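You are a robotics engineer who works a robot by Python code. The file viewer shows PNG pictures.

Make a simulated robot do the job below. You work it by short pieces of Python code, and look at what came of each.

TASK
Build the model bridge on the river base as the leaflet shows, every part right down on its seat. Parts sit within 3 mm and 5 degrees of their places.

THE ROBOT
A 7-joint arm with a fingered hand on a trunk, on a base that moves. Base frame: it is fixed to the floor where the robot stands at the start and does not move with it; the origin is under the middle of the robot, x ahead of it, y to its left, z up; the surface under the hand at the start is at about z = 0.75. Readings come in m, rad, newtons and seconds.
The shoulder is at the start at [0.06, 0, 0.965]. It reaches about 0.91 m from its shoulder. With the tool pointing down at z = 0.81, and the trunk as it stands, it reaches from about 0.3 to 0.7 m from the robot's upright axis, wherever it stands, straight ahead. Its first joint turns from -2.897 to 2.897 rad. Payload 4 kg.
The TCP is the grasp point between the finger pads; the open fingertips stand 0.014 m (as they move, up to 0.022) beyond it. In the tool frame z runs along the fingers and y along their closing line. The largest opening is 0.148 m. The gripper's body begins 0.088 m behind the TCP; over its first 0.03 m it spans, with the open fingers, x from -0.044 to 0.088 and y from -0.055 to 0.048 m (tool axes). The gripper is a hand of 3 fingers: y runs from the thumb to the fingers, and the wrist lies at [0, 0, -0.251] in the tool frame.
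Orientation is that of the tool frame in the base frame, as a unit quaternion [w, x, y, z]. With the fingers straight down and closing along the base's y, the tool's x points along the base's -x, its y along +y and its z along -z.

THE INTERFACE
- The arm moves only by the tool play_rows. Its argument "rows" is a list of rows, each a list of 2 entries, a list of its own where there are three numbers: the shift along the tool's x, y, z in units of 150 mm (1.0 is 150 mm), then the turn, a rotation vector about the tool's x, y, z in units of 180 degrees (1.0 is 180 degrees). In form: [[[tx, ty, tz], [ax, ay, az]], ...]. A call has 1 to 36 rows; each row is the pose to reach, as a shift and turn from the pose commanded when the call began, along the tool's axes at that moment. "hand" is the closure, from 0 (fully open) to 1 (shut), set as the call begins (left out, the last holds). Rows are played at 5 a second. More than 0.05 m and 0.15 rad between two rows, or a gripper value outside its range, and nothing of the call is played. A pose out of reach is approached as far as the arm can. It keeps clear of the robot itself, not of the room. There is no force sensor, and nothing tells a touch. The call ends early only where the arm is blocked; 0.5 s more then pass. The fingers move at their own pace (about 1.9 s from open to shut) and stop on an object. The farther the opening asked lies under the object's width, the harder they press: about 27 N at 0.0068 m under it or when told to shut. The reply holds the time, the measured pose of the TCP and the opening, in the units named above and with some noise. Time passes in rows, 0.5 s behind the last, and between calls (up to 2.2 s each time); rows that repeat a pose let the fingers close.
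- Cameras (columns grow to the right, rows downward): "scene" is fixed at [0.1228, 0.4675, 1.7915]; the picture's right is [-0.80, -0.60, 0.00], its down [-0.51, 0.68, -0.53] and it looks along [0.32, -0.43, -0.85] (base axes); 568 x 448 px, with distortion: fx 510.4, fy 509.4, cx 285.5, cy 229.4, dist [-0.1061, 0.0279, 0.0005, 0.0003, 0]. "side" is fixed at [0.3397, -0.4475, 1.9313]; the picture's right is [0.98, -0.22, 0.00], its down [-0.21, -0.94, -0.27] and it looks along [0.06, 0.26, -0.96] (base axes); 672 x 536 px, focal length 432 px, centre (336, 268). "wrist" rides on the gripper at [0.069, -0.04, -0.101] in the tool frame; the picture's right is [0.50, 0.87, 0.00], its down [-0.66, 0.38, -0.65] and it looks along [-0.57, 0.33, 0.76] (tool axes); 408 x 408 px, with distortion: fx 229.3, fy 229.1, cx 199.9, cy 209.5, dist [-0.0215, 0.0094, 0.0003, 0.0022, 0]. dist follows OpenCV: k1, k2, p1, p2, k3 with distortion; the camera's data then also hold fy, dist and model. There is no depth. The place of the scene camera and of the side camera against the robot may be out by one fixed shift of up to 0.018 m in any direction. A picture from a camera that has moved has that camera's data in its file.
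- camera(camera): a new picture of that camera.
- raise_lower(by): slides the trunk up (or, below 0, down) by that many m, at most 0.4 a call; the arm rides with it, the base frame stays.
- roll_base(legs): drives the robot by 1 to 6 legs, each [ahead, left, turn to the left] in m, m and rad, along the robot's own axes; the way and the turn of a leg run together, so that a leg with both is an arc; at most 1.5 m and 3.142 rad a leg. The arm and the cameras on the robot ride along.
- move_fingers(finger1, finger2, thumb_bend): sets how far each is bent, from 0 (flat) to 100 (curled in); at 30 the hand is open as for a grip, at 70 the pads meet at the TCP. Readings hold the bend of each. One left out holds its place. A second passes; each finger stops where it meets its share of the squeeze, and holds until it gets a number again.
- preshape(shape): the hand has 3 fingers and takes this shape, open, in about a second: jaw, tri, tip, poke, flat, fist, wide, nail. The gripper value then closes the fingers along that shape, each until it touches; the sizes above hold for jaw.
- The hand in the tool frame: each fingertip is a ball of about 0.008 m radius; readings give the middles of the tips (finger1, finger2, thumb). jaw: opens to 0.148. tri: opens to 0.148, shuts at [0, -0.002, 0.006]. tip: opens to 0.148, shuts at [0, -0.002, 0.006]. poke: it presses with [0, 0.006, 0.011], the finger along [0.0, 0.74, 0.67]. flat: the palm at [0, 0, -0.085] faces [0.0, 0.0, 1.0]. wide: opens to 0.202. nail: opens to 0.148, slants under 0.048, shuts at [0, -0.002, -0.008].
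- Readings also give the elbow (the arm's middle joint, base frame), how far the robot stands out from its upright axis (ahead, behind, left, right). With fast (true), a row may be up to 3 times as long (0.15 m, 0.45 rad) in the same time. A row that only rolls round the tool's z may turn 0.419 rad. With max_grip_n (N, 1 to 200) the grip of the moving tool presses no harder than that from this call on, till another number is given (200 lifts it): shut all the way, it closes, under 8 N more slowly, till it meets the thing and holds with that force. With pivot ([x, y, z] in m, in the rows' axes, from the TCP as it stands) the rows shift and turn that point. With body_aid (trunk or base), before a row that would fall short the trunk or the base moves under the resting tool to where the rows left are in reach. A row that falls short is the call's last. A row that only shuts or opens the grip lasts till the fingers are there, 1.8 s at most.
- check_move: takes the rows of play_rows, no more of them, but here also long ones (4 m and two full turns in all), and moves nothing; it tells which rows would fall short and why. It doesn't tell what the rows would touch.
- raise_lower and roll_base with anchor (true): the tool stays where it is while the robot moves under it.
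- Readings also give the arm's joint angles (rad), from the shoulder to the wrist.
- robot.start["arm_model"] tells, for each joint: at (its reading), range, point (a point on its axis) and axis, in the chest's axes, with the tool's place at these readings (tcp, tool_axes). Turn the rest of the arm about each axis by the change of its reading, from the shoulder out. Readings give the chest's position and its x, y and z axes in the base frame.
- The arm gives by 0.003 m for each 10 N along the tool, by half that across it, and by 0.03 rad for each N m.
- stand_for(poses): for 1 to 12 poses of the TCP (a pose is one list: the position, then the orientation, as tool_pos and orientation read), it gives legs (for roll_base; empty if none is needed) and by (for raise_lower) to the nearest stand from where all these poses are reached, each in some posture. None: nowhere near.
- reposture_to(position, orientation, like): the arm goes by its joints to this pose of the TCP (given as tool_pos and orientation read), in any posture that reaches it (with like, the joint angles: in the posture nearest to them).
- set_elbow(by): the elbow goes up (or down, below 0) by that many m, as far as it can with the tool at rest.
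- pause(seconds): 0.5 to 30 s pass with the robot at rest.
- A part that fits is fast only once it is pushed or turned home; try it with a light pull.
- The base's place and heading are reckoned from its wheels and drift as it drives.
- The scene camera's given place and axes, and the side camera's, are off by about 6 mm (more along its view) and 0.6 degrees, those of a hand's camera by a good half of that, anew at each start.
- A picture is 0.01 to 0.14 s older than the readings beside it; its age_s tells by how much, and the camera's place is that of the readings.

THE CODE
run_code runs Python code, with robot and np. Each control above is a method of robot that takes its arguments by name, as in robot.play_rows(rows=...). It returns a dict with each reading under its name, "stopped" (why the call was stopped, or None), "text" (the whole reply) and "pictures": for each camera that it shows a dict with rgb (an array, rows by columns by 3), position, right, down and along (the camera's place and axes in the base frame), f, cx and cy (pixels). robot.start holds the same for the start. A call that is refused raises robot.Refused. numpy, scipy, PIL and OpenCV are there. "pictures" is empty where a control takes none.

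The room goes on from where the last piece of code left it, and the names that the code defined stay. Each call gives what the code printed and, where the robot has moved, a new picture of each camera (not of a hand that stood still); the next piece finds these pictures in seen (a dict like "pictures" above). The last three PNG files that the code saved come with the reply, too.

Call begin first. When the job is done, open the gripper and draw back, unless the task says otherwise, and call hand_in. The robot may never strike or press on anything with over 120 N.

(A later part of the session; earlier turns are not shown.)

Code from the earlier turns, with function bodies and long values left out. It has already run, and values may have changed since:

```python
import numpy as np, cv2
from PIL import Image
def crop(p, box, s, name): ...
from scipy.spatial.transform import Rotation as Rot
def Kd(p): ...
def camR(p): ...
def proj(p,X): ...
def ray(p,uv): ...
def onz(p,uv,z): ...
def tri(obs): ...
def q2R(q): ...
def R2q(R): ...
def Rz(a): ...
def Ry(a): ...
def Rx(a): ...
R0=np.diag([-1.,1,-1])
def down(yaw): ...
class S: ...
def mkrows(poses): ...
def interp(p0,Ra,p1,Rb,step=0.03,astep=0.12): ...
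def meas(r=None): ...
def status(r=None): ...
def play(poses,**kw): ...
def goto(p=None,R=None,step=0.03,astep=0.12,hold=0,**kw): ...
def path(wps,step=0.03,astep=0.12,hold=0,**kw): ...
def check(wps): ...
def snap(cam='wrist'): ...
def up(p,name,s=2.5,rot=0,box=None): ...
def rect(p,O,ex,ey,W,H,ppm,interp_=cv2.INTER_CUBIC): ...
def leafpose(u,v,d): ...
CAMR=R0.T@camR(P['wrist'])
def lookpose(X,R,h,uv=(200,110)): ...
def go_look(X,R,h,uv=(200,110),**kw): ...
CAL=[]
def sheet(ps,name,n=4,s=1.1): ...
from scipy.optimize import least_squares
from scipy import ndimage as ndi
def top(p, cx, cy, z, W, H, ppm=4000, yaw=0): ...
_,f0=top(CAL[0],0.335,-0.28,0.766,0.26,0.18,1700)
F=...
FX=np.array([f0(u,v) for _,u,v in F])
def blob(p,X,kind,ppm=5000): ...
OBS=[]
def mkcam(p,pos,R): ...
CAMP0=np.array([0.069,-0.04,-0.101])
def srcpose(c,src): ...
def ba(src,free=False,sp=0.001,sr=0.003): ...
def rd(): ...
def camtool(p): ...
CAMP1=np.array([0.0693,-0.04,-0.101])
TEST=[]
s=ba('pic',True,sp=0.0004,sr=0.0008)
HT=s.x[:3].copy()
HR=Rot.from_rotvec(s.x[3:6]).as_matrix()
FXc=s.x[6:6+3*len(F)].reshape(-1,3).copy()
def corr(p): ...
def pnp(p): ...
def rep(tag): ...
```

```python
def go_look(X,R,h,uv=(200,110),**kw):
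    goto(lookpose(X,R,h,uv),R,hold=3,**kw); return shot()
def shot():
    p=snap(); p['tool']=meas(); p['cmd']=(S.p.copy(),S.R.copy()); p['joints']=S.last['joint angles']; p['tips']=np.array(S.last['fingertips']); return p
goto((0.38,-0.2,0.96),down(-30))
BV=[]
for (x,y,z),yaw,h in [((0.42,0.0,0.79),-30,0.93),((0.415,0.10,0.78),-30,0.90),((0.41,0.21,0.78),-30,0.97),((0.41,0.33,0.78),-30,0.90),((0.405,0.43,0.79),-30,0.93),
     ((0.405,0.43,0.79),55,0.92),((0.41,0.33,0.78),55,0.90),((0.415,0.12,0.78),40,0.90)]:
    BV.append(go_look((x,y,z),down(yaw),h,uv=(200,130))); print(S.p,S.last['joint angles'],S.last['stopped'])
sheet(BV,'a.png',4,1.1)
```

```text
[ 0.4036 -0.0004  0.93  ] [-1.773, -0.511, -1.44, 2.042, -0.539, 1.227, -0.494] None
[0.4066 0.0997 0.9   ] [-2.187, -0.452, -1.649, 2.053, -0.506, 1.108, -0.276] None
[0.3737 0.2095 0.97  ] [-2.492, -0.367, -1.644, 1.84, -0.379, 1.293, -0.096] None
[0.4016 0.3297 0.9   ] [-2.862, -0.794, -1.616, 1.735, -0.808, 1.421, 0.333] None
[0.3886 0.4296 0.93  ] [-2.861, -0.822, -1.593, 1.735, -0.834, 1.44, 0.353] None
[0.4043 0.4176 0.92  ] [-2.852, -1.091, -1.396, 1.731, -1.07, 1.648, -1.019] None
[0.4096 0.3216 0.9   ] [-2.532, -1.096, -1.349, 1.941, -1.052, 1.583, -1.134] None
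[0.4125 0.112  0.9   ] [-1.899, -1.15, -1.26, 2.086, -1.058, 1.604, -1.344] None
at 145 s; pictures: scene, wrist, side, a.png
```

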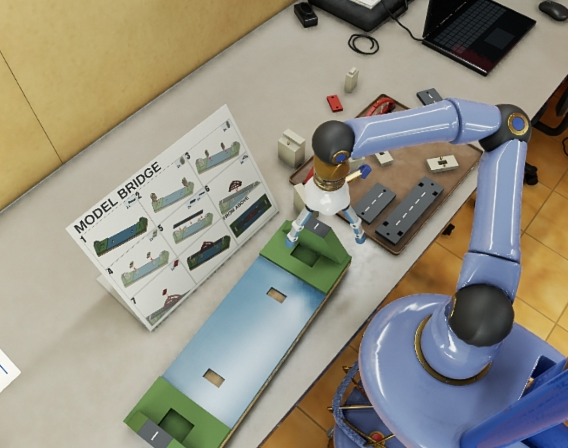

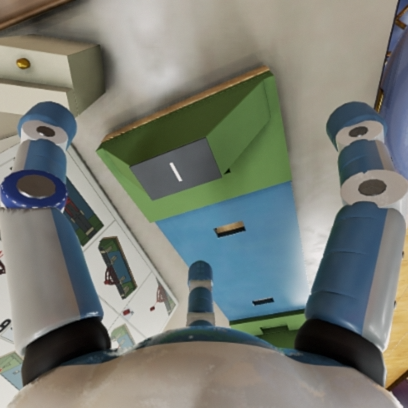

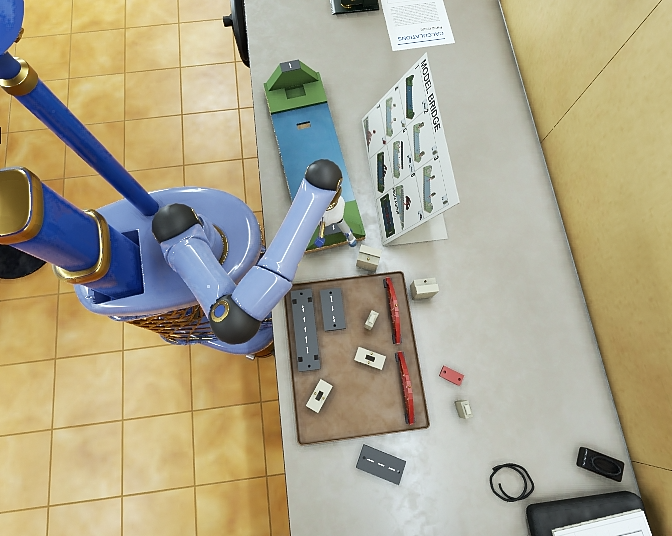

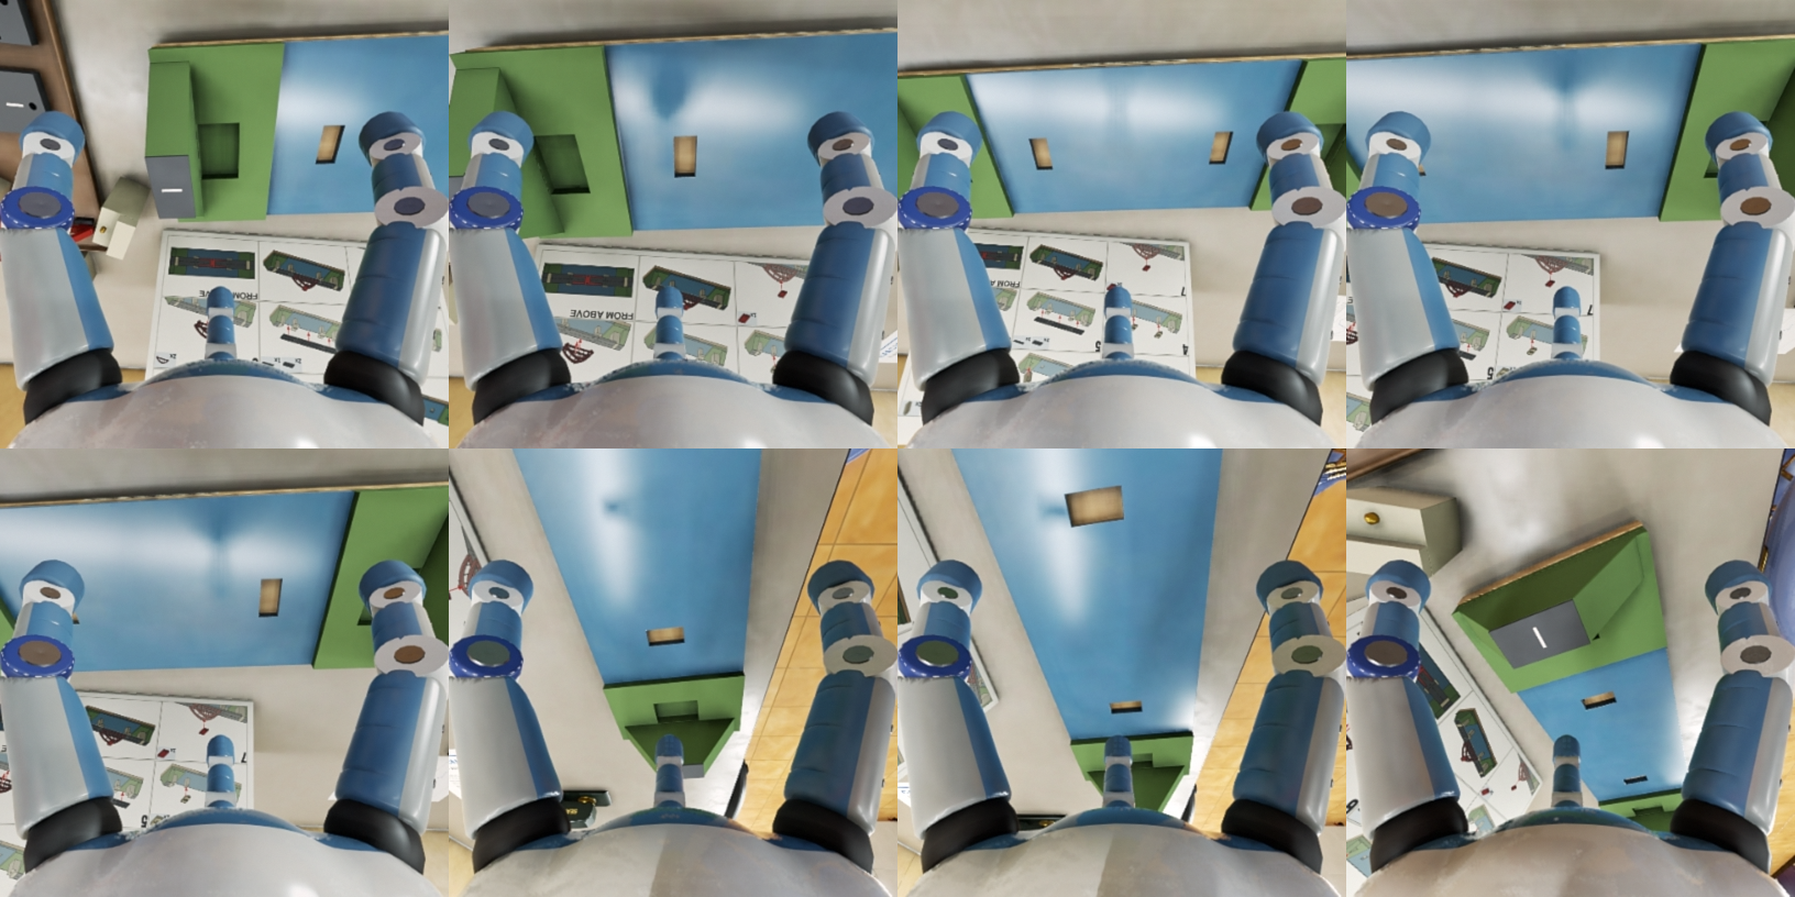

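```python
for b in BV: print(b['tool'][0],b['cmd'][0],np.degrees(Rot.from_matrix(b['tool'][1]@b['cmd'][1].T).as_rotvec()).round(1))
print(S.last['text']); print(S.last.keys())
crop(seen['scene'],(230,120,400,300),5,'a.png')
```

```text
[0.4059 0.0004 0.9298] [ 0.4036 -0.0004  0.93  ] [ 0.   0.1 -0. ]
[0.4062 0.0992 0.8998] [0.4066 0.0997 0.9   ] [ 0.1  0.2 -0. ]
[0.3773 0.2079 0.9702] [0.3737 0.2095 0.97  ] [ 0.   0.1 -0. ]
[0.3914 0.2811 0.9261] [0.4016 0.3297 0.9   ] [ 0.1 -0.3 -0.3]
[0.3932 0.2806 0.9254] [0.3886 0.4296 0.93  ] [ 0.2 -0.3 -0.3]
[0.4066 0.2689 0.918 ] [0.4043 0.4176 0.92  ] [ 0.1 -0.1 -0.4]
[0.4126 0.1727 0.8979] [0.4096 0.3216 0.9   ] [ 0.2 -0.2 -0.5]
[ 0.4132 -0.0373  0.8947] [0.4125 0.112  0.9   ] [ 0.3 -0.2 -0.4]
clock: 144.9
tool_pos: [0.4132, -0.0373, 0.8947]
orientation: [0.003, -0.339, 0.941, 0.002]
width: 0.1473
shape: jaw
bend: [30.0, 30.0, 30.0]
fingertips: [[0.0712, 0.0416, 0.0066], [-0.0711, 0.0407, 0.0056], [0.0005, -0.081, 0.0056]]
joint angles: [-1.899, -1.15, -1.26, 2.086, -1.058, 1.604, -1.344]
elbow: [0.1893, -0.2732, 1.1129]
joints allow a turn about the tool's z of: [5.236, -1.745]
trunk travel left (down, up): [-0.4, 0.19]
robot x, y, heading: [0.0029, 0.0005, -0.002]
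stands out: [0.477, 0.285, 0.321, 0.353]
chest position: [0.0005, -0.0012, 0.9663]
chest axes: [[1.0, 0.0, 0.0], [0.0, 1.0, 0.0001], [0.0, -0.0001, 1.0]]
dict_keys(['stopped', 'text', 'clock', 'tool_pos', 'orientation', 'width', 'shape', 'bend', 'fingertips', 'joint angles', 'elbow', "joints allow a turn about the tool's z of", 'trunk travel left (down, up)', 'robot x, y, heading', 'stands out', 'chest position', 'chest axes', 'pictures'])
at 145 s; pictures: a.png
```

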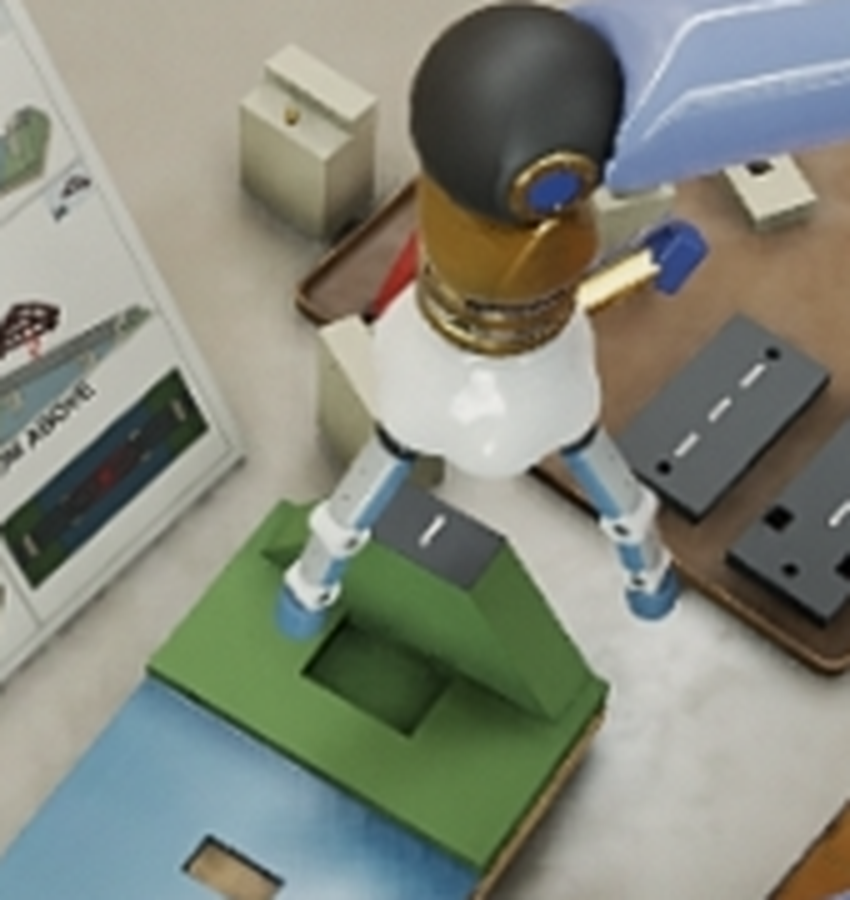

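```python
class Short(Exception): pass
def play(poses,tol=0.008,**kw):
    for i in range(0,len(poses),36):
        ch=poses[i:i+36]
        r=robot.play_rows(rows=mkrows(ch),**kw); S.last=r
        p,R=meas(r); e=np.linalg.norm(p-ch[-1][0]); ea=np.linalg.norm(Rot.from_matrix(R@ch[-1][1].T).as_rotvec())
        extra=[l for l in r['text'].split('\n') if l.split(':')[0] not in r]
        if extra: print('NOTE',extra)
        if r['stopped'] or e>tol or ea>0.05:
            S.p,S.R=p,R
            raise Short(f"stopped={r['stopped']} err={e:.4f} {ea:.3f} at {p} joints {r['joint angles']}")
        S.p,S.R=ch[-1][0].copy(),ch[-1][1].copy()
    return r
def sync():
    rd(); S.p,S.R=meas()
AM=robot.start['arm_model']; Q0=np.array(AM['at']); QR=np.array(AM['range'])
def fk(q,chest):
    R=np.eye(3); t=np.zeros(3); pts=[]
    for i in range(7):
        a=np.array(AM['axis'][i]); a/=np.linalg.norm(a); c=np.array(AM['point'][i])
        pts.append(R@c+t+chest)
        Ri=Rot.from_rotvec(a*(q[i]-Q0[i])).as_matrix()
        t=t+R@(c-Ri@c); R=R@Ri
    return R@np.array(AM['tcp'])+t+chest,R@np.array(AM['tool_axes']).T,np.array(pts)
def ik(p,R,chest,q0=None,j3=0.0):
    p=np.array(p); az=np.arctan2(p[1]-chest[1],p[0]-chest[0]-0.06)
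    yaw=np.arctan2(-R[1,0],-R[0,0])
    j7=az-yaw-np.radians(90); j7=(j7+np.pi)%(2*np.pi)-np.pi
    q0=np.array([-az,0.5,0,1.6,0,1.0,j7]) if q0 is None else np.array(q0)
    def res(q):
        t,Rq,_=fk(q,chest); return np.r_[t-p,0.3*Rot.from_matrix(Rq@R.T).as_rotvec(),0.01*(q[2]-j3)]
    s=least_squares(res,np.clip(q0,QR[:,0]+1e-3,QR[:,1]-1e-3),bounds=(QR[:,0],QR[:,1])); return s.x,np.linalg.norm(s.fun[:6])
print(fk(S.last['joint angles'],np.array(S.last['chest position']))[0],S.last['tool_pos'])
r=robot.raise_lower(by=0.12); S.last=r; sync(); print(S.last['text'])
ch=np.array(S.last['chest position'])
for p_,y_ in [((0.41,0.0,1.02),-30),((0.41,0.43,0.85),-90),((0.41,0.43,0.85),90),((0.41,0.0,0.85),-90),((0.41,0.0,0.85),0),((0.41,0.0,0.85),-180),((0.3,-0.28,0.77),-90)]:
    print(p_,y_,*ik(p_,down(y_),ch))
```

```text
[ 0.4132 -0.0379  0.895 ] [0.4132, -0.0373, 0.8947]
clock: 147.4
tool_pos: [0.4134, -0.0358, 1.0138]
orientation: [0.004, -0.34, 0.94, 0.001]
width: 0.1473
shape: jaw
bend: [30.0, 30.0, 30.0]
fingertips: [[0.0712, 0.0416, 0.0066], [-0.0711, 0.0407, 0.0056], [0.0005, -0.081, 0.0056]]
joint angles: [-1.902, -1.157, -1.257, 2.084, -1.061, 1.611, -1.34]
elbow: [0.1909, -0.2779, 1.2292]
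trunk travel left (down, up): [-0.52, 0.07]
robot x, y, heading: [0.0029, 0.0005, -0.002]
stands out: [0.478, 0.285, 0.321, 0.353]
chest position: [0.0007, 0.0002, 1.0857]
chest axes: [[1.0, 0.0, -0.0001], [0.0, 1.0, 0.0], [0.0001, 0.0, 1.0]]
(0.41, 0.0, 1.02) -30 [ 0.0004  0.0693 -0.      2.0878  0.      0.9846 -1.0477] 4.226295519288611e-11
(0.41, 0.43, 0.85) -90 [-0.8884  0.8654 -0.      1.3881 -0.0001  0.8882  0.8883] 5.569052676371706e-10
(0.41, 0.43, 0.85) 90 [-0.8884  0.8652 -0.      1.3885 -0.0001  0.888  -2.2532] 5.069596725505953e-10
(0.41, 0.0, 0.85) -90 [ 0.0005  0.4358 -0.      2.2536  0.      0.4523 -0.0006] 1.546393026597254e-09
(0.41, 0.0, 0.85) 0 [ 0.0004  0.4357 -0.      2.2538  0.      0.4522 -1.5713] 8.148637922079272e-10
(0.41, 0.0, 0.85) -180 [ 0.0006  0.4358 -0.      2.2537  0.      0.4523  1.57  ] 2.4945881946038947e-09
(0.3, -0.28, 0.77) -90 [ 0.8638  0.6945 -0.      2.1653 -0.      0.2819 -0.8639] 1.2779811875108444e-08
at 147 s; pictures: scene, wrist, side
```

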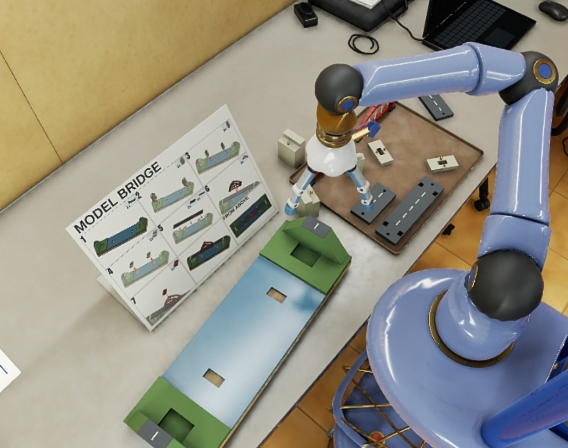

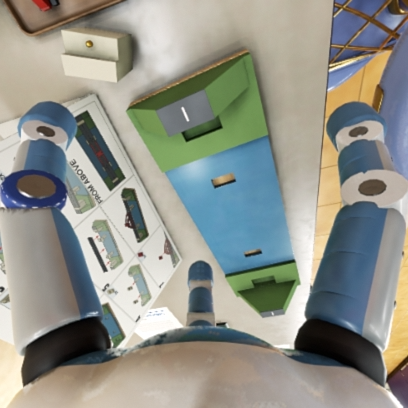

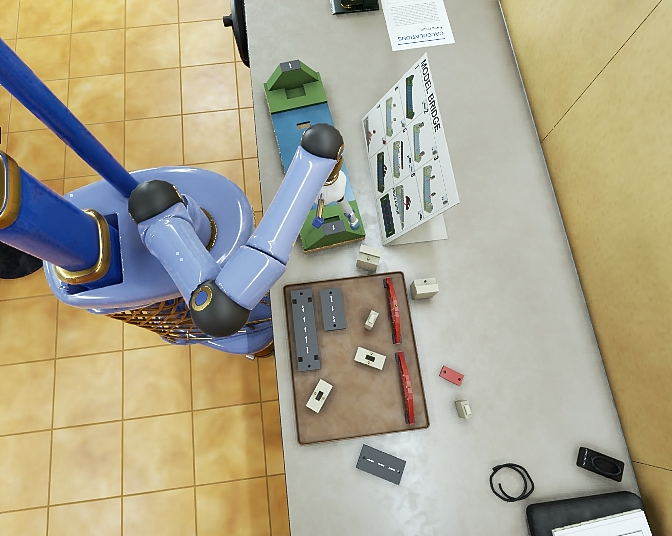

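```python
def repost(p,R):
    ch=np.array(S.last['chest position']); q,e=ik(p,R,ch)
    r=robot.reposture_to(position=list(map(float,p)),orientation=R2q(R),like=list(map(float,q))); S.last=r
    S.p,S.R=np.array(p,float),R.copy(); rd(); status(); print(S.last['joint angles'],q)
goto((0.42,-0.15,1.09),down(0))
repost((0.44,-0.15,1.07),down(-30))
goto((0.44,-0.05,0.97),down(-30),hold=2); status(); print(S.last['joint angles'])
```

```text
t 153.0 pos [ 0.4405 -0.1496  1.07  ] err mm [0.5 0.4 0. ] rot err deg [0.  0.  0.2] w 0.1473 bend [30.0, 30.0, 30.0] stopped None
[0.347, 0.178, -0.033, 1.784, 0.007, 1.18, -1.433] [ 0.3746  0.1773  0.      1.7853 -0.      1.1791 -1.4219]
t 154.5 pos [ 0.4406 -0.0502  0.9707] err mm [ 0.6 -0.2  0.7] rot err deg [0.  0.  0.2] w 0.1473 bend [30.0, 30.0, 30.0] stopped None
[0.18, 0.237, 0.056, 2.04, -0.017, 0.864, -1.166]
at 155 s; pictures: scene, wrist, side
```

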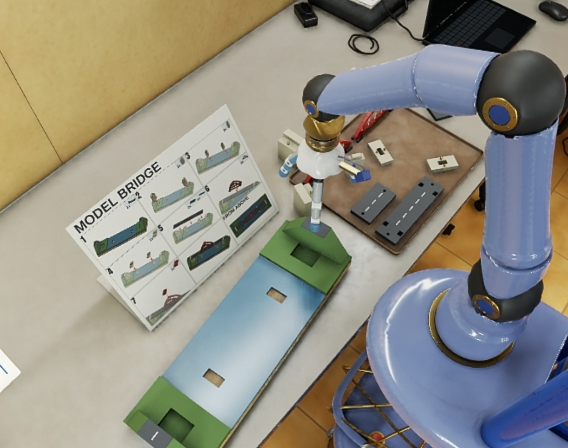

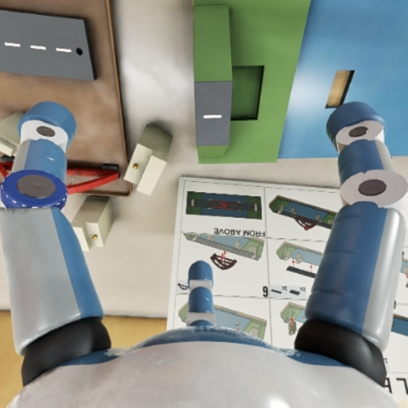

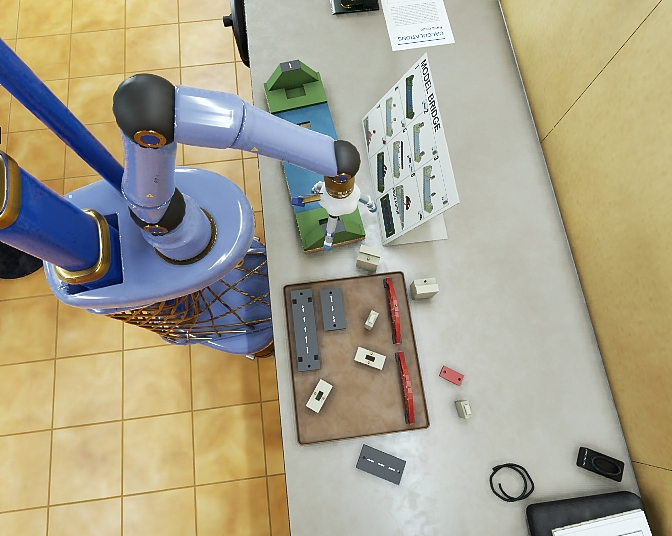

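```python
def go_look(X,R,h,uv=(200,110),**kw):
    goto(lookpose(X,R,h,uv),R,hold=3,**kw); return shot()
BV=[]
for (x,y,z),yaw,h in [((0.42,0.0,0.79),-30,0.90),((0.415,0.10,0.78),-30,0.90),((0.41,0.21,0.78),-30,0.95),((0.41,0.33,0.78),-30,0.90),((0.405,0.43,0.79),-30,0.90),
     ((0.405,0.43,0.79),55,0.90),((0.41,0.33,0.78),55,0.90),((0.41,0.33,0.78),-120,0.90),((0.405,0.42,0.79),-190,0.91),((0.41,0.21,0.78),-205,0.93),((0.415,0.10,0.78),-120,0.90),((0.42,0.0,0.79),-120,0.90)]:
    BV.append(go_look((x,y,z),down(yaw),h,uv=(200,130))); print(S.p,((meas()[0]-S.p)*1000).round(1),S.last['joint angles'])
sheet(BV,'a.png',4,1.1)
```

```text
[ 0.4156 -0.0003  0.9   ] [0.2 0.7 1.4] [0.077, 0.312, 0.086, 2.21, -0.045, 0.62, -1.011]
[0.4066 0.0997 0.9   ] [-0.2 -1.1 -0.2] [-0.155, 0.325, 0.136, 2.197, -0.075, 0.623, -0.707]
[0.3817 0.2096 0.95  ] [-0.7  1.3  0. ] [-0.391, 0.278, 0.216, 2.066, -0.082, 0.805, -0.394]
[0.4016 0.3297 0.9   ] [ 1.7  0.3 -0.1] [-0.602, 0.592, 0.216, 1.745, -0.164, 0.822, -0.157]
[0.4006 0.4297 0.9   ] [-1.1  0.8 -1.7] [-0.768, 0.777, 0.216, 1.403, -0.182, 0.981, -0.026]
[0.4049 0.4256 0.9   ] [ 0.4 -0.7  1.9] [-0.552, 0.833, 0.545, 1.403, -0.464, 1.035, -1.342]
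[0.4096 0.3216 0.9   ] [ 0.3 -1.8  1.8] [-0.321, 0.646, 0.569, 1.751, -0.438, 0.873, -1.445]
[0.4097 0.3384 0.9   ] [0.1 0.5 0.2] [-0.876, 0.614, -0.147, 1.693, 0.113, 0.846, 1.203]
[0.4128 0.4232 0.91  ] [-2.1  0.4  0.5] [-1.133, 0.799, -0.414, 1.37, 0.34, 1.045, 2.405]
[0.4302 0.2122 0.93  ] [-1.5  2.6 -2.7] [-0.969, 0.469, -0.546, 1.927, 0.325, 0.831, 2.257]
[0.4147 0.1084 0.9   ] [ 0.1 -0.7 -0.5] [-0.499, 0.356, -0.232, 2.161, 0.136, 0.637, 0.698]
[0.4197 0.0044 0.9   ] [ 0.4 -0.7  0.8] [-0.251, 0.335, -0.274, 2.194, 0.152, 0.63, 0.396]
at 183 s; pictures: scene, wrist, side, a.png
```

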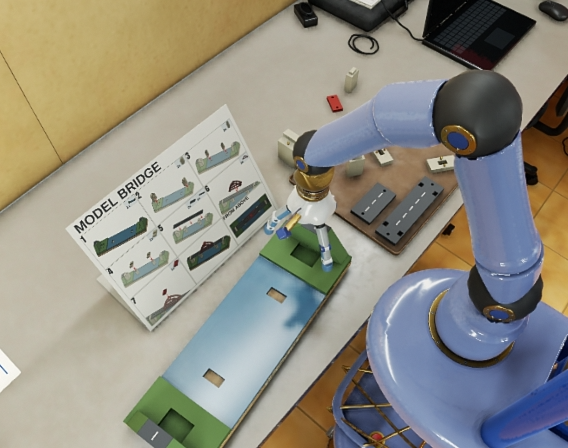

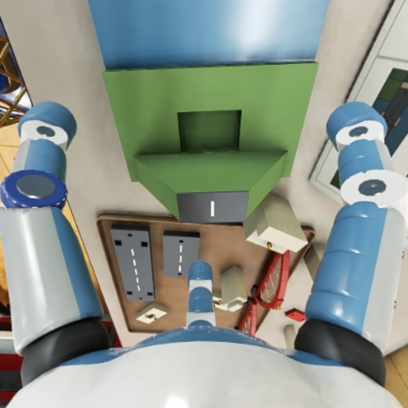

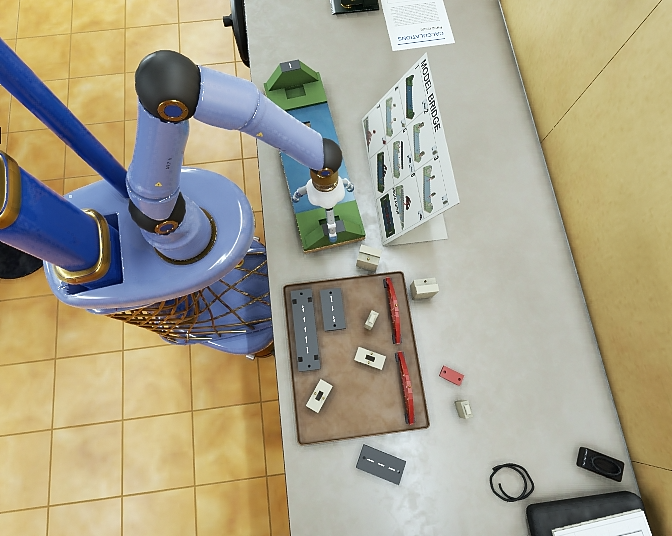

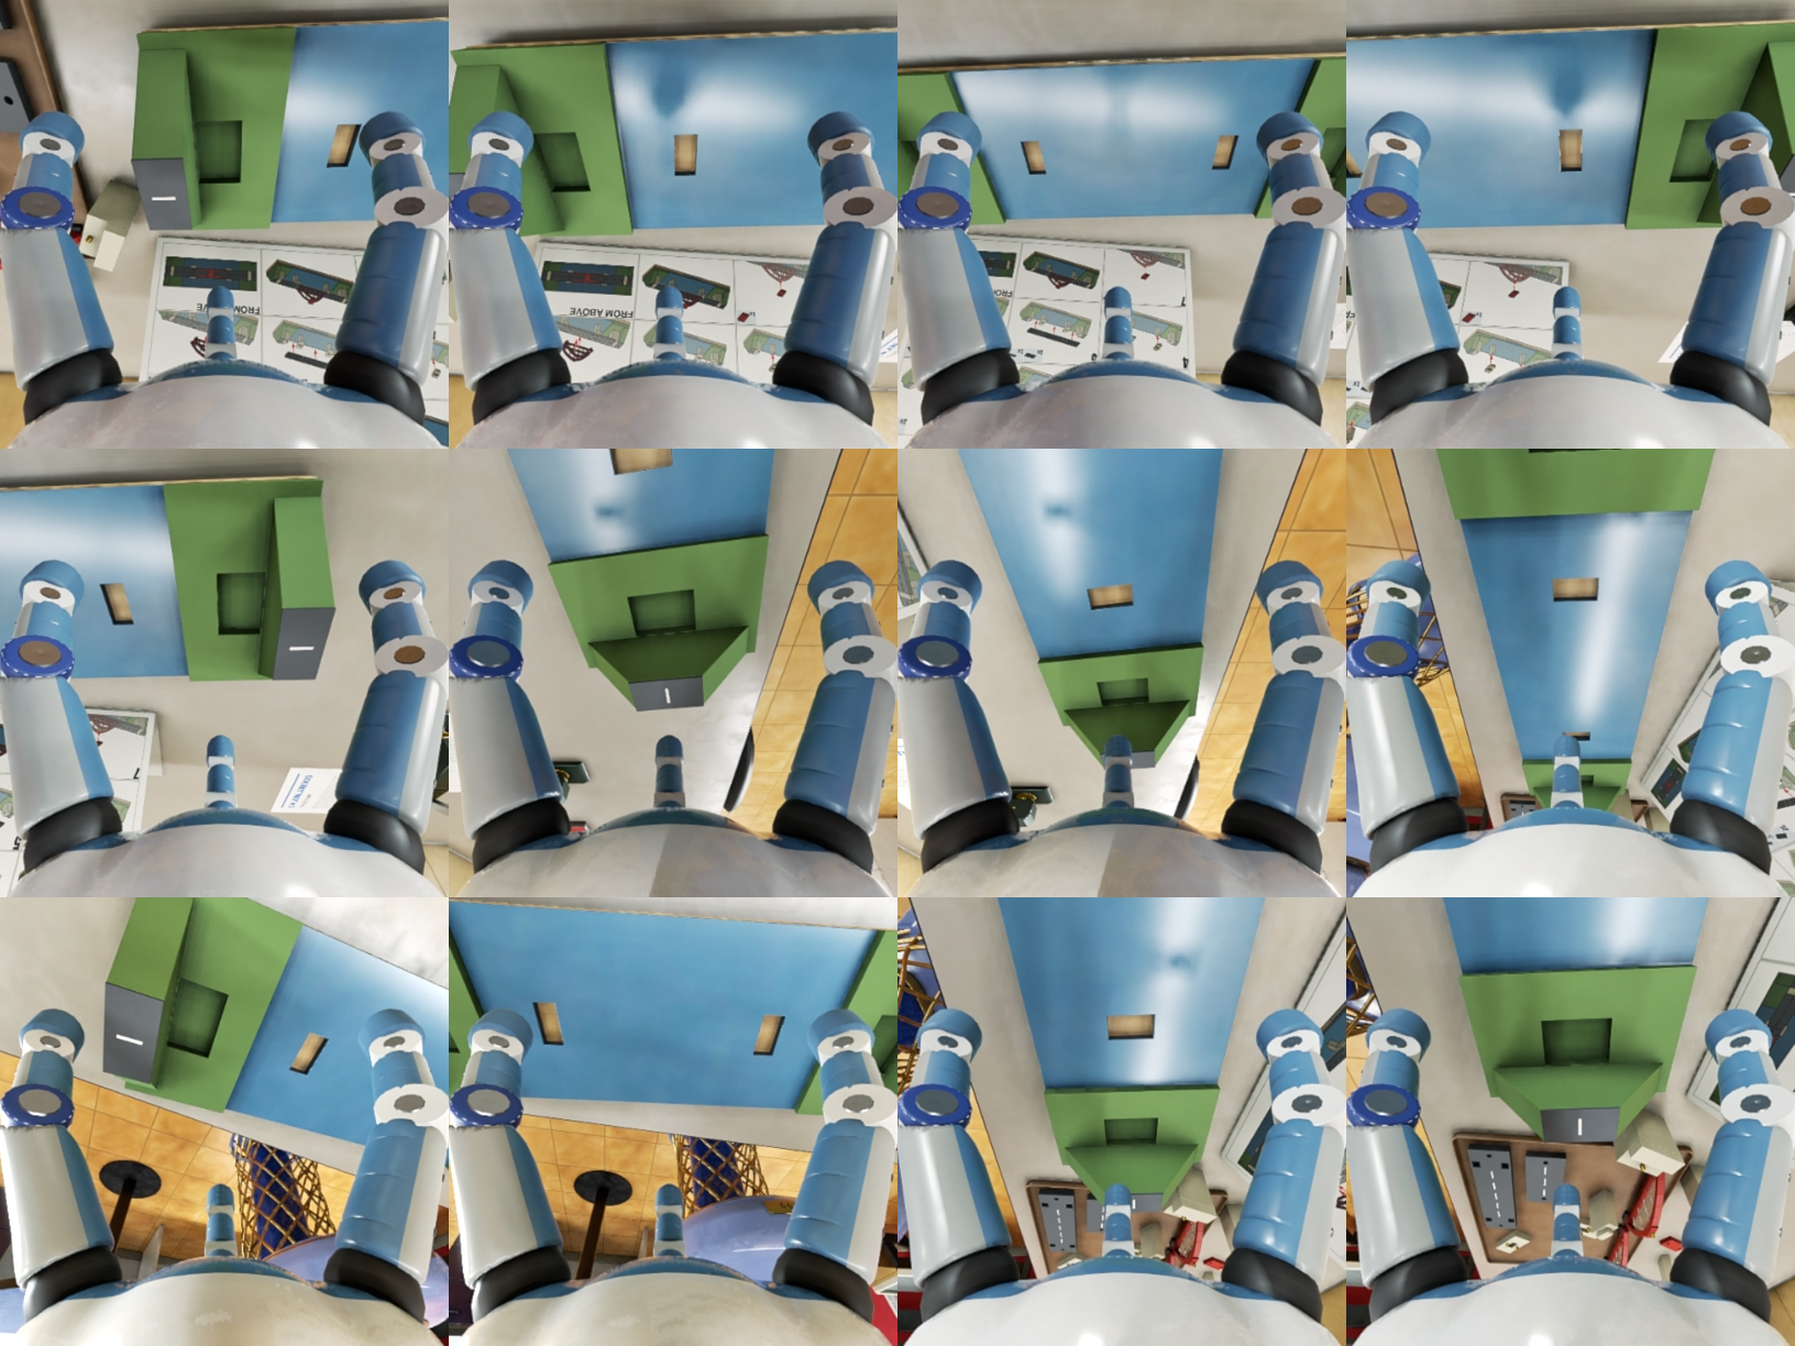

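```python
def px(i,u,v,n=4,s=1.1): return (i,(u/s-408*(i%n)-0.05,v/s-408*(i//n)-0.05))
def T3(views,*obs):
    X,r=tri([(corr(views[i]),uv) for i,uv in obs]); return X,np.abs(r).max()
print('pierA',T3(BV,px(1,686,155),px(10,1131,1027),px(9,547,1023),px(2,1033,158)))
print('pierB',T3(BV,px(3,1571,149),px(6,1110,596),px(7,1576,589),px(9,768,1034)))
print('abA corner',T3(BV,px(0,242,120),px(11,1541,1020)))
print('abA corner2',T3(BV,px(0,240,182),px(11,1612,1018)))
print('dashA',T3(BV,px(0,164,199),px(11,1580,1127)))
print('dashB',T3(BV,px(4,302,648),px(5,668,695),px(8,129,1037)))
print('abB c',T3(BV,px(4,216,574),px(5,691,590),px(8,228,993)))
print('abB c2',T3(BV,px(4,218,635),px(5,627,597),px(8,208,1058)))
print('bankA',T3(BV,px(0,296,28),px(11,1461,976)),T3(BV,px(0,270,228),px(11,1696,966)))
print('roadA',T3(BV,px(0,176,159),px(11,1542,1108)),T3(BV,px(0,187,229),px(11,1620,1108)),T3(BV,px(0,132,159),px(11,1546,1141)))
print('hillA',T3(BV,px(0,186,49),px(11,1494,1067)))
a=top(corr(BV[11]),0.417,0.0,0.786,0.2,0.2,4000)[0]; b=top(corr(BV[0]),0.417,0.0,0.786,0.2,0.2,4000)[0]
Image.fromarray(np.hstack([a,b])).save('a.png')
```

```text
pierA (array([0.4107, 0.1707, 0.8979]), np.float64(165.9))
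pierB (array([0.4202, 0.287 , 0.8629]), np.float64(180.3))
abA corner (array([0.3994, 0.0173, 0.789 ]), np.float64(0.3))
abA corner2 (array([0.4583, 0.0191, 0.7887]), np.float64(0.6))
dashA (array([ 0.4311, -0.0398,  0.8595]), np.float64(0.5))
dashB (array([0.4122, 0.4862, 0.8582]), np.float64(0.9))
abB c (array([0.4064, 0.4305, 0.7429]), np.float64(23.3))
abB c2 (array([0.4196, 0.4234, 0.837 ]), np.float64(20.3))
bankA (array([0.3395, 0.0499, 0.7868]), np.float64(1.3)) (array([0.5153, 0.0564, 0.7907]), np.float64(0.3))
roadA (array([ 0.4031, -0.0284,  0.8527]), np.float64(1.3)) (array([ 0.4611, -0.0259,  0.8553]), np.float64(0.6)) (array([ 0.4035, -0.0576,  0.856 ]), np.float64(1.2))
hillA (array([ 0.3515, -0.0259,  0.7877]), np.float64(1.0))
at 183 s; pictures: a.png
```

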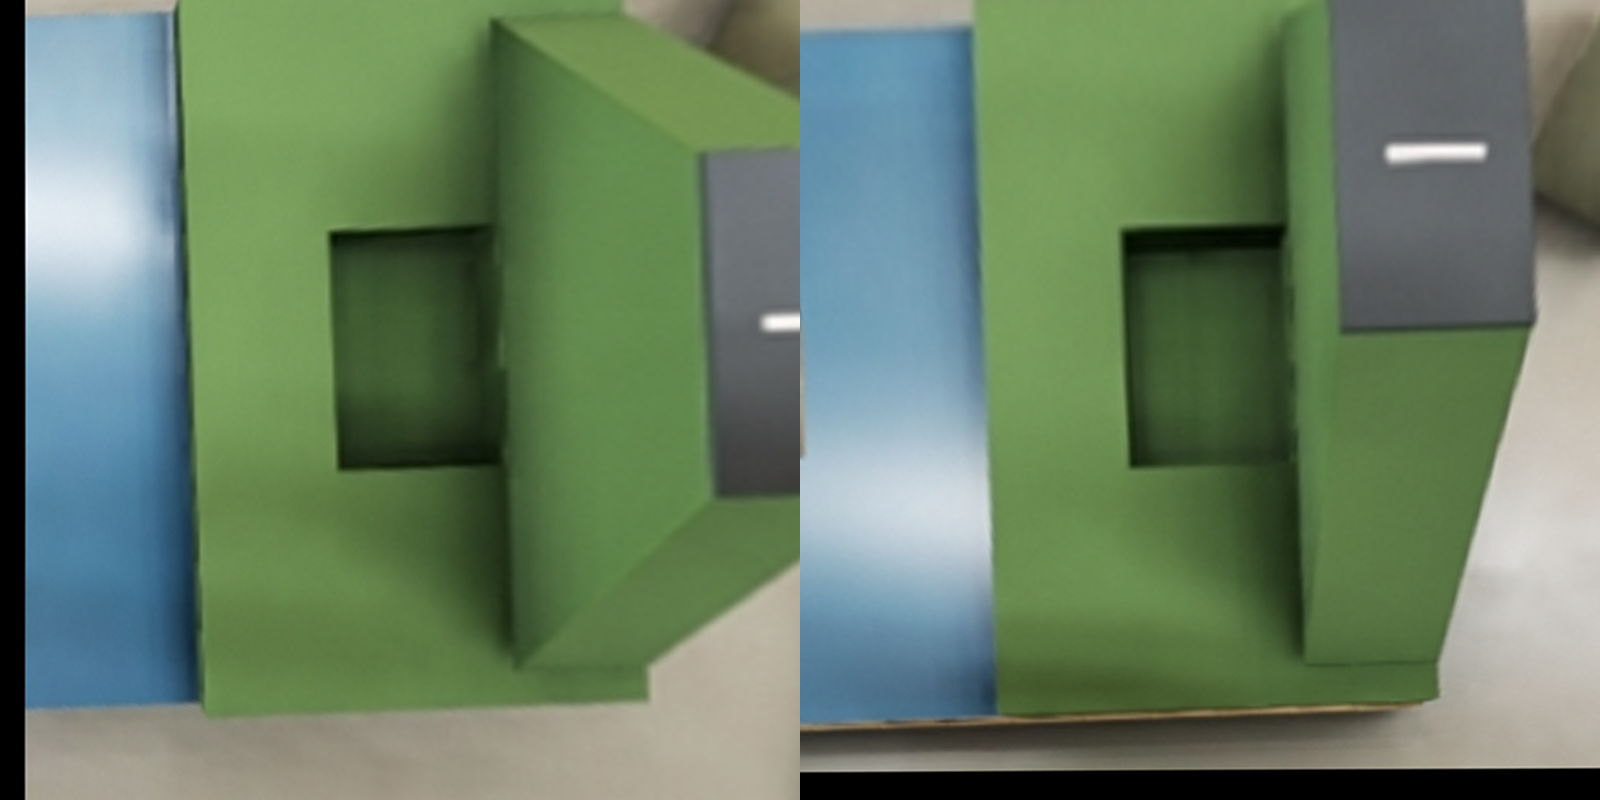

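```python
src=r'''
def rect_segs(x0,x1,y0,y1,z,skip=()):
    c=[(x0,y0,z),(x1,y0,z),(x1,y1,z),(x0,y1,z)]
    return [(c[i],c[(i+1)%4]) for i in range(4) if i not in skip]
def vert_segs(x0,x1,y0,y1,z0,z1):
    return [((x,y,z0),(x,y,z1)) for x,y in [(x0,y0),(x1,y0),(x1,y1),(x0,y1)]]
def circ_segs(cx,cy,z,r,n=8):
    rr=r*2/(1+np.cos(np.pi/n)); c=[(cx+rr*np.cos(2*np.pi*i/n),cy+rr*np.sin(2*np.pi*i/n),z) for i in range(n)]
    return [(c[i],c[(i+1)%n]) for i in range(n)]
def boxh(x0,x1,y0,y1,z0,z1):
    return (np.array([[-1,0,0],[1,0,0],[0,-1,0],[0,1,0],[0,0,-1],[0,0,1.]]),np.array([-x0,x1,-y0,y1,-z0,z1]))
def hidden(C,X,solids,eps=0.0004):
    h=np.zeros(len(X),bool); D=C-X
    for A,b in solids:
        num=(b-eps)[None,:]-X@A.T; den=D@A.T
        with np.errstate(divide='ignore',invalid='ignore'): t=num/den
        lo=np.where(den<0,t,-np.inf).max(1); hi=np.where(den>0,t,np.inf).min(1)
        h|=(np.maximum(lo,0)<np.minimum(hi,1))
    return h
def xf_solids(sol,R,t):
    return [(A@R.T,b+(A@R.T)@t) for A,b in sol]
def handmask(p,grow=0.0):
    m=np.zeros((408,408),np.uint8); m[322:]=1
    c=mkcam(p,CAMP1+CAMR@HT,CAMR@HR)
    for t in p['tips']:
        rad=np.hypot(t[0],t[1]); u=np.array([t[0],t[1],0])/rad
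        k1=t+np.array([0,0,-0.022]); b=u*0.036+np.array([0,0,-0.09]); 
        k2=(k1+b)/2+u*(0.004+0.25*max(0,0.075-rad))
        ch=[(t+np.array([0,0,0.002]),0.0095),(k1,0.0105),(k2,0.0135),(b,0.016)]
        for (a,ra),(bb,rb) in zip(ch[:-1],ch[1:]):
            for s_ in np.linspace(0,1,10):
                X=a+(bb-a)*s_; r_=ra+(rb-ra)*s_+grow
                d=X-c['position']; d/=np.linalg.norm(d); e1=np.cross(d,[0,0,1.]); e1/=np.linalg.norm(e1); e2=np.cross(d,e1)
                an=np.linspace(0,2*np.pi,16,endpoint=False)
                uv=proj(c,X+r_*(np.cos(an)[:,None]*e1+np.sin(an)[:,None]*e2))
                cv2.fillConvexPoly(m,np.round(uv).astype(np.int32),1)
    return m>0
def poseR(v):
    return Rz(v['yaw'])@Rx(v.get('rx',0))@Ry(v.get('ry',0))
class Obj:
    def __init__(s,name,model,inhand=False,**v): s.name=name; s.model=model; s.v=dict(v); s.inhand=inhand
    def geo(s,v=None):
        v=v or s.v; segs,sol=s.model(v); R=poseR(v); t=np.array([v['x'],v['y'],v['z']])
        segs=np.array(segs,float)@R.T+t
        return segs,xf_solids(sol,R,t)
def viewcam(p,d=None,inhand=False):
    if inhand:   # camera in the flipped tool frame (z up when the tool points down)
        return mkcam(p,R0@(CAMP1+CAMR@HT),R0@CAMR@HR)
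    c=p if p.get('fixed') else corr(p)
    if d is None: return c
    return mkcam(c,c['position']+d[:3],Rot.from_rotvec(d[3:]).as_matrix()@camR(c))
def toolof(p,d=None):
    c=viewcam(p,d); R=camR(c)@HR.T@CAMR.T
    return c['position']-R@(CAMP1+CAMR@HT),R
def find_edges(p,cam,segs,solids,L,mask,thr=5,spacing=3.5):
    img=p['rgb'].astype(np.float32); out=[]
    I=[];Tt=[]
    for i,(a,b) in enumerate(segs):
        if min((a-cam['position'])@cam['along'],(b-cam['position'])@cam['along'])<0.02: continue
        uv=proj(cam,[a,b]); l=min(np.linalg.norm(uv[1]-uv[0]),600)
        n=max(1,int(l/spacing)); m=min(0.5,2.0/max(l,1e-6))
        ts=np.linspace(m,1-m,n) if n>1 else [0.5]
        I+=[i]*len(ts); Tt+=list(ts)
    if not I: return None
    I=np.array(I); Tt=np.array(Tt)
    X=segs[I,0]+(segs[I,1]-segs[I,0])*Tt[:,None]; d=segs[I,1]-segs[I,0]; d/=np.linalg.norm(d,axis=1)[:,None]
    uv=proj(cam,X); tg=proj(cam,X+d*1e-4)-uv; tg/=np.linalg.norm(tg,axis=1)[:,None]; nm=np.c_[-tg[:,1],tg[:,0]]
    Hh,Ww=img.shape[:2]
    Xc=(X-cam['position'])@camR(cam)
    ok=(uv[:,0]>L+2)&(uv[:,0]<Ww-3-L)&(uv[:,1]>L+2)&(uv[:,1]<Hh-3-L)&~hidden(cam['position'],X,solids)&(np.hypot(Xc[:,0],Xc[:,1])<1.5*Xc[:,2])
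    if mask is not None:
        ii=np.clip(np.round(uv).astype(int),0,407); ok&=~mask[ii[:,1],ii[:,0]]
    I,Tt,uv,tg,nm=I[ok],Tt[ok],uv[ok],tg[ok],nm[ok]
    if len(I)==0: return None
    ss=np.arange(-L-1,L+1.01,0.25); prof=0
    for k in (-1.2,0,1.2):
        Q=(uv[:,None,:]+nm[:,None,:]*ss[None,:,None]+k*tg[:,None,:]).astype(np.float32)
        prof=prof+cv2.remap(img,Q[...,0],Q[...,1],cv2.INTER_CUBIC)/3
    g=ndi.gaussian_filter1d(prof,2.0,axis=1,order=1,mode='nearest')*4
    g=np.sqrt((g**2).mean(2))
    pk=np.zeros_like(g,bool); pk[:,1:-1]=(g[:,1:-1]>g[:,:-2])&(g[:,1:-1]>=g[:,2:]); pk&=(np.abs(ss)<=L)[None,:]&(g>thr)
    sc=np.where(pk,np.sqrt(g)*np.exp(-ss[None,:]**2/(2*(0.7*L)**2)),0); j=sc.argmax(1); ok=sc.max(1)>0
    r=np.arange(len(j)); j=np.clip(j,1,len(ss)-2); a,b,c=g[r,j-1],g[r,j],g[r,j+1]
    off=ss[j]+0.25*np.clip(0.5*(a-c)/(a-2*b+c-1e-9),-1,1)
    w=np.clip(b/20,0.3,1)
    return I[ok],Tt[ok],(uv+nm*off[:,None])[ok],nm[ok],w[ok]
def fit(views,objs,free,Ls=(6,4,2.5,1.5),sp=0.0005,sr=0.0008,prior=None,extra=(),verbose=True,thr=5,sig=0.5):
    """free: list of (obj or list of objs,key). Views get small pose corrections (kept in p['d'])."""
    prior=prior or {}
    fr=[((o if isinstance(o,(list,tuple)) else [o]),k) for o,k in free]
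    sc=np.array([0.3 if k in('yaw','rx','ry') else 0.001 for _,k in fr]); n=len(fr)
    x0=np.array([o[0].v[k] for o,k in fr],float)
    ps=np.array([prior.get((o[0].name,k),prior.get(k,10.0 if k in('yaw','rx','ry') else 0.02)) for o,k in fr])
    x=np.r_[np.zeros(n),np.zeros(6*len(views))]
    def setv(x):
        for (os_,k),val in zip(fr,x0+x[:n]*sc):
            for o in os_: o.v[k]=float(val)
        return x[n:].reshape(-1,6)*np.r_[[sp]*3,[sr]*3]
    masks=[None if p.get('fixed') else handmask(p,0.001) for p in views]
    for L in Ls:
        d=setv(x); G=[o.geo() for o in objs]; EX=[o.geo() for o in extra]; E=[]
        for vi,p in enumerate(views):
            for oi,o in enumerate(objs):
                sol=[]
                for oo,g in list(zip(objs,G))+list(zip(extra,EX)):
                    if oo.inhand==o.inhand: sol+=g[1]
                    else:
                        tp,tR=toolof(p,d[vi]); Rw=tR@R0
                        sol+=xf_solids(g[1],Rw,tp) if oo.inhand else xf_solids(g[1],Rw.T,-Rw.T@tp)
                e=find_edges(p,viewcam(p,d[vi],o.inhand),G[oi][0],sol,L,masks[vi],thr)
                if e is not None and len(e[0]): E.append((vi,oi,e))
        def res(x):
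            d=setv(x); G=[o.geo()[0] for o in objs]; r=[]; cams={}
            for vi,oi,(I,Tt,uv,nm,w) in E:
                key=(vi,objs[oi].inhand)
                if key not in cams: cams[key]=viewcam(views[vi],d[vi],key[1])
                sg=G[oi]; X=sg[I,0]+(sg[I,1]-sg[I,0])*Tt[:,None]
                e=((proj(cams[key],X)-uv)*nm).sum(1); c=max(0.35,L/4)
                r.append(np.sign(e)*c*np.sqrt(np.log1p((e/c)**2))*w/sig)
            return np.r_[np.concatenate(r),x[n:],x[:n]*sc/ps]
        s=least_squares(res,x,diff_step=None,max_nfev=12,method='lm' ,x_scale=1.0) if False else least_squares(res,x,max_nfev=12)
        x=s.x
    d=setv(x)
    for p,dd in zip(views,d): p['d']=dd
    cov=np.linalg.inv(s.jac.T@s.jac); sd=np.sqrt(np.diag(cov))[:n]*sc
    ne=sum(len(e[0]) for _,_,e in E)
    fit.E=E; fit.objs=objs; fit.views=views
    if verbose:
        print('edges',ne,'rms',round(float(np.sqrt((s.fun[:ne]**2).mean())*sig),3),'|',' '.join(f"{o[0].name}.{k}={o[0].v[k]*(1 if k in('yaw','rx','ry') else 1000):.2f}({e*(1 if k in('yaw','rx','ry') else 1000):.2f})" for (o,k),e in zip(fr,sd)))
    return d
def overlay(p,objs,s=3,box=None,pts=True):
    im=cv2.resize(p['rgb'],None,fx=s,fy=s,interpolation=cv2.INTER_CUBIC)
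    for o in objs:
        cam=viewcam(p,p.get('d'),o.inhand); segs,sol=o.geo()
        for a,b in segs:
            if min((a-cam['position'])@cam['along'],(b-cam['position'])@cam['along'])<0.02: continue
            l=np.linalg.norm(np.diff(proj(cam,[a,b]),axis=0)); n=int(min(400,max(2,l*s/5)))
            X=a+(b-a)*np.linspace(0,1,n)[:,None]; X=X[~hidden(cam['position'],X,sol)]
            Xc=(X-cam['position'])@camR(cam); X=X[np.hypot(Xc[:,0],Xc[:,1])<1.5*Xc[:,2]]
            if len(X)==0: continue
            for u,v in (proj(cam,X)+0.5)*s-0.5:
                if 0<=u<im.shape[1]-1 and 0<=v<im.shape[0]-1: im[int(v+0.5),int(u+0.5)]=(255,0,255); im[int(v+.5),min(int(u+1.5),im.shape[1]-1)]=(255,0,255)
    if box is not None: im=im[int(box[1]*s):int(box[3]*s),int(box[0]*s):int(box[2]*s)]
    return im
def around(p,objs,X,s=5,h=60,inhand=False):
    uv=proj(viewcam(p,p.get('d'),inhand),X)[0]; Hh,Ww=p['rgb'].shape[:2]
    u=int(np.clip(uv[0],h,Ww-h)); v=int(np.clip(uv[1],h,Hh-h))
    return overlay(p,objs,s,(u-h,v-h,u+h,v+h))
'''
open('lib_fit.py','w').write(src); exec(src)
def m_base(v):
    segs=[];sol=[]; zw=v['zw']; zb=v['zb']; zr=v['zr']; W=v['W']/2
    for sg in(-1,1):
        S_=lambda L:[((sg*a[0],a[1],a[2]),(sg*b[0],b[1],b[2])) for a,b in L]
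        segs+=S_(rect_segs(v['pu']-v['pl']/2,v['pu']+v['pl']/2,-v['pw']/2,v['pw']/2,zw))
        segs+=S_(rect_segs(v['a0'],v['h0']-0.003,-v['aw']/2,v['aw']/2,zb,skip=(1,)))
        segs+=S_(rect_segs(v['b0'],v['h1'],-W,W,zb,skip=(1,)))
        segs+=S_(rect_segs(v['h0'],v['h1'],-v['rw']/2,v['rw']/2,zr))
        segs+=S_(rect_segs(v['d0'],v['d1'],-0.0012,0.0012,zr+0.0003,skip=(0,2)))
        x0,x1=sorted([sg*v['h0'],sg*v['h1']]); A,b=boxh(x0,x1,-W,W,zb,zr)
        nrm=np.array([0,zr-zb,0.08-v['rw']/2]); nrm/=np.linalg.norm(nrm); dd=nrm@np.array([0,0.08,zb])
        sol.append((np.vstack([A,nrm,nrm*[1,-1,1]]),np.r_[b,dd,dd]))
        x0,x1=sorted([sg*v['b0'],sg*v['h1']]); sol.append(boxh(x0,x1,-W,W,0,zb))
    segs+=[((-v['b0'],y,zw),(v['b0'],y,zw)) for y in(-W,W)]
    return segs,sol
base=Obj('base',m_base,x=0.4216,y=0.2232,z=0.75,yaw=92.06,rx=0,ry=0,zw=0.028,zb=0.039,zr=0.107,W=0.176,pu=0.110,pl=0.022,pw=0.038,a0=0.2055,aw=0.059,b0=0.170,h0=0.2485,h1=0.279,rw=0.058,d0=0.255,d1=0.271)
m=handmask(BV[0]); im=BV[0]['rgb'].copy(); im[m]=im[m]//2
sheet([overlay(BV[i],[base],2) for i in(0,1,4,6,9)]+[cv2.resize(im,None,fx=2,fy=2)],'a.png',3,0.75)
```

```text
at 183 s; pictures: a.png
```

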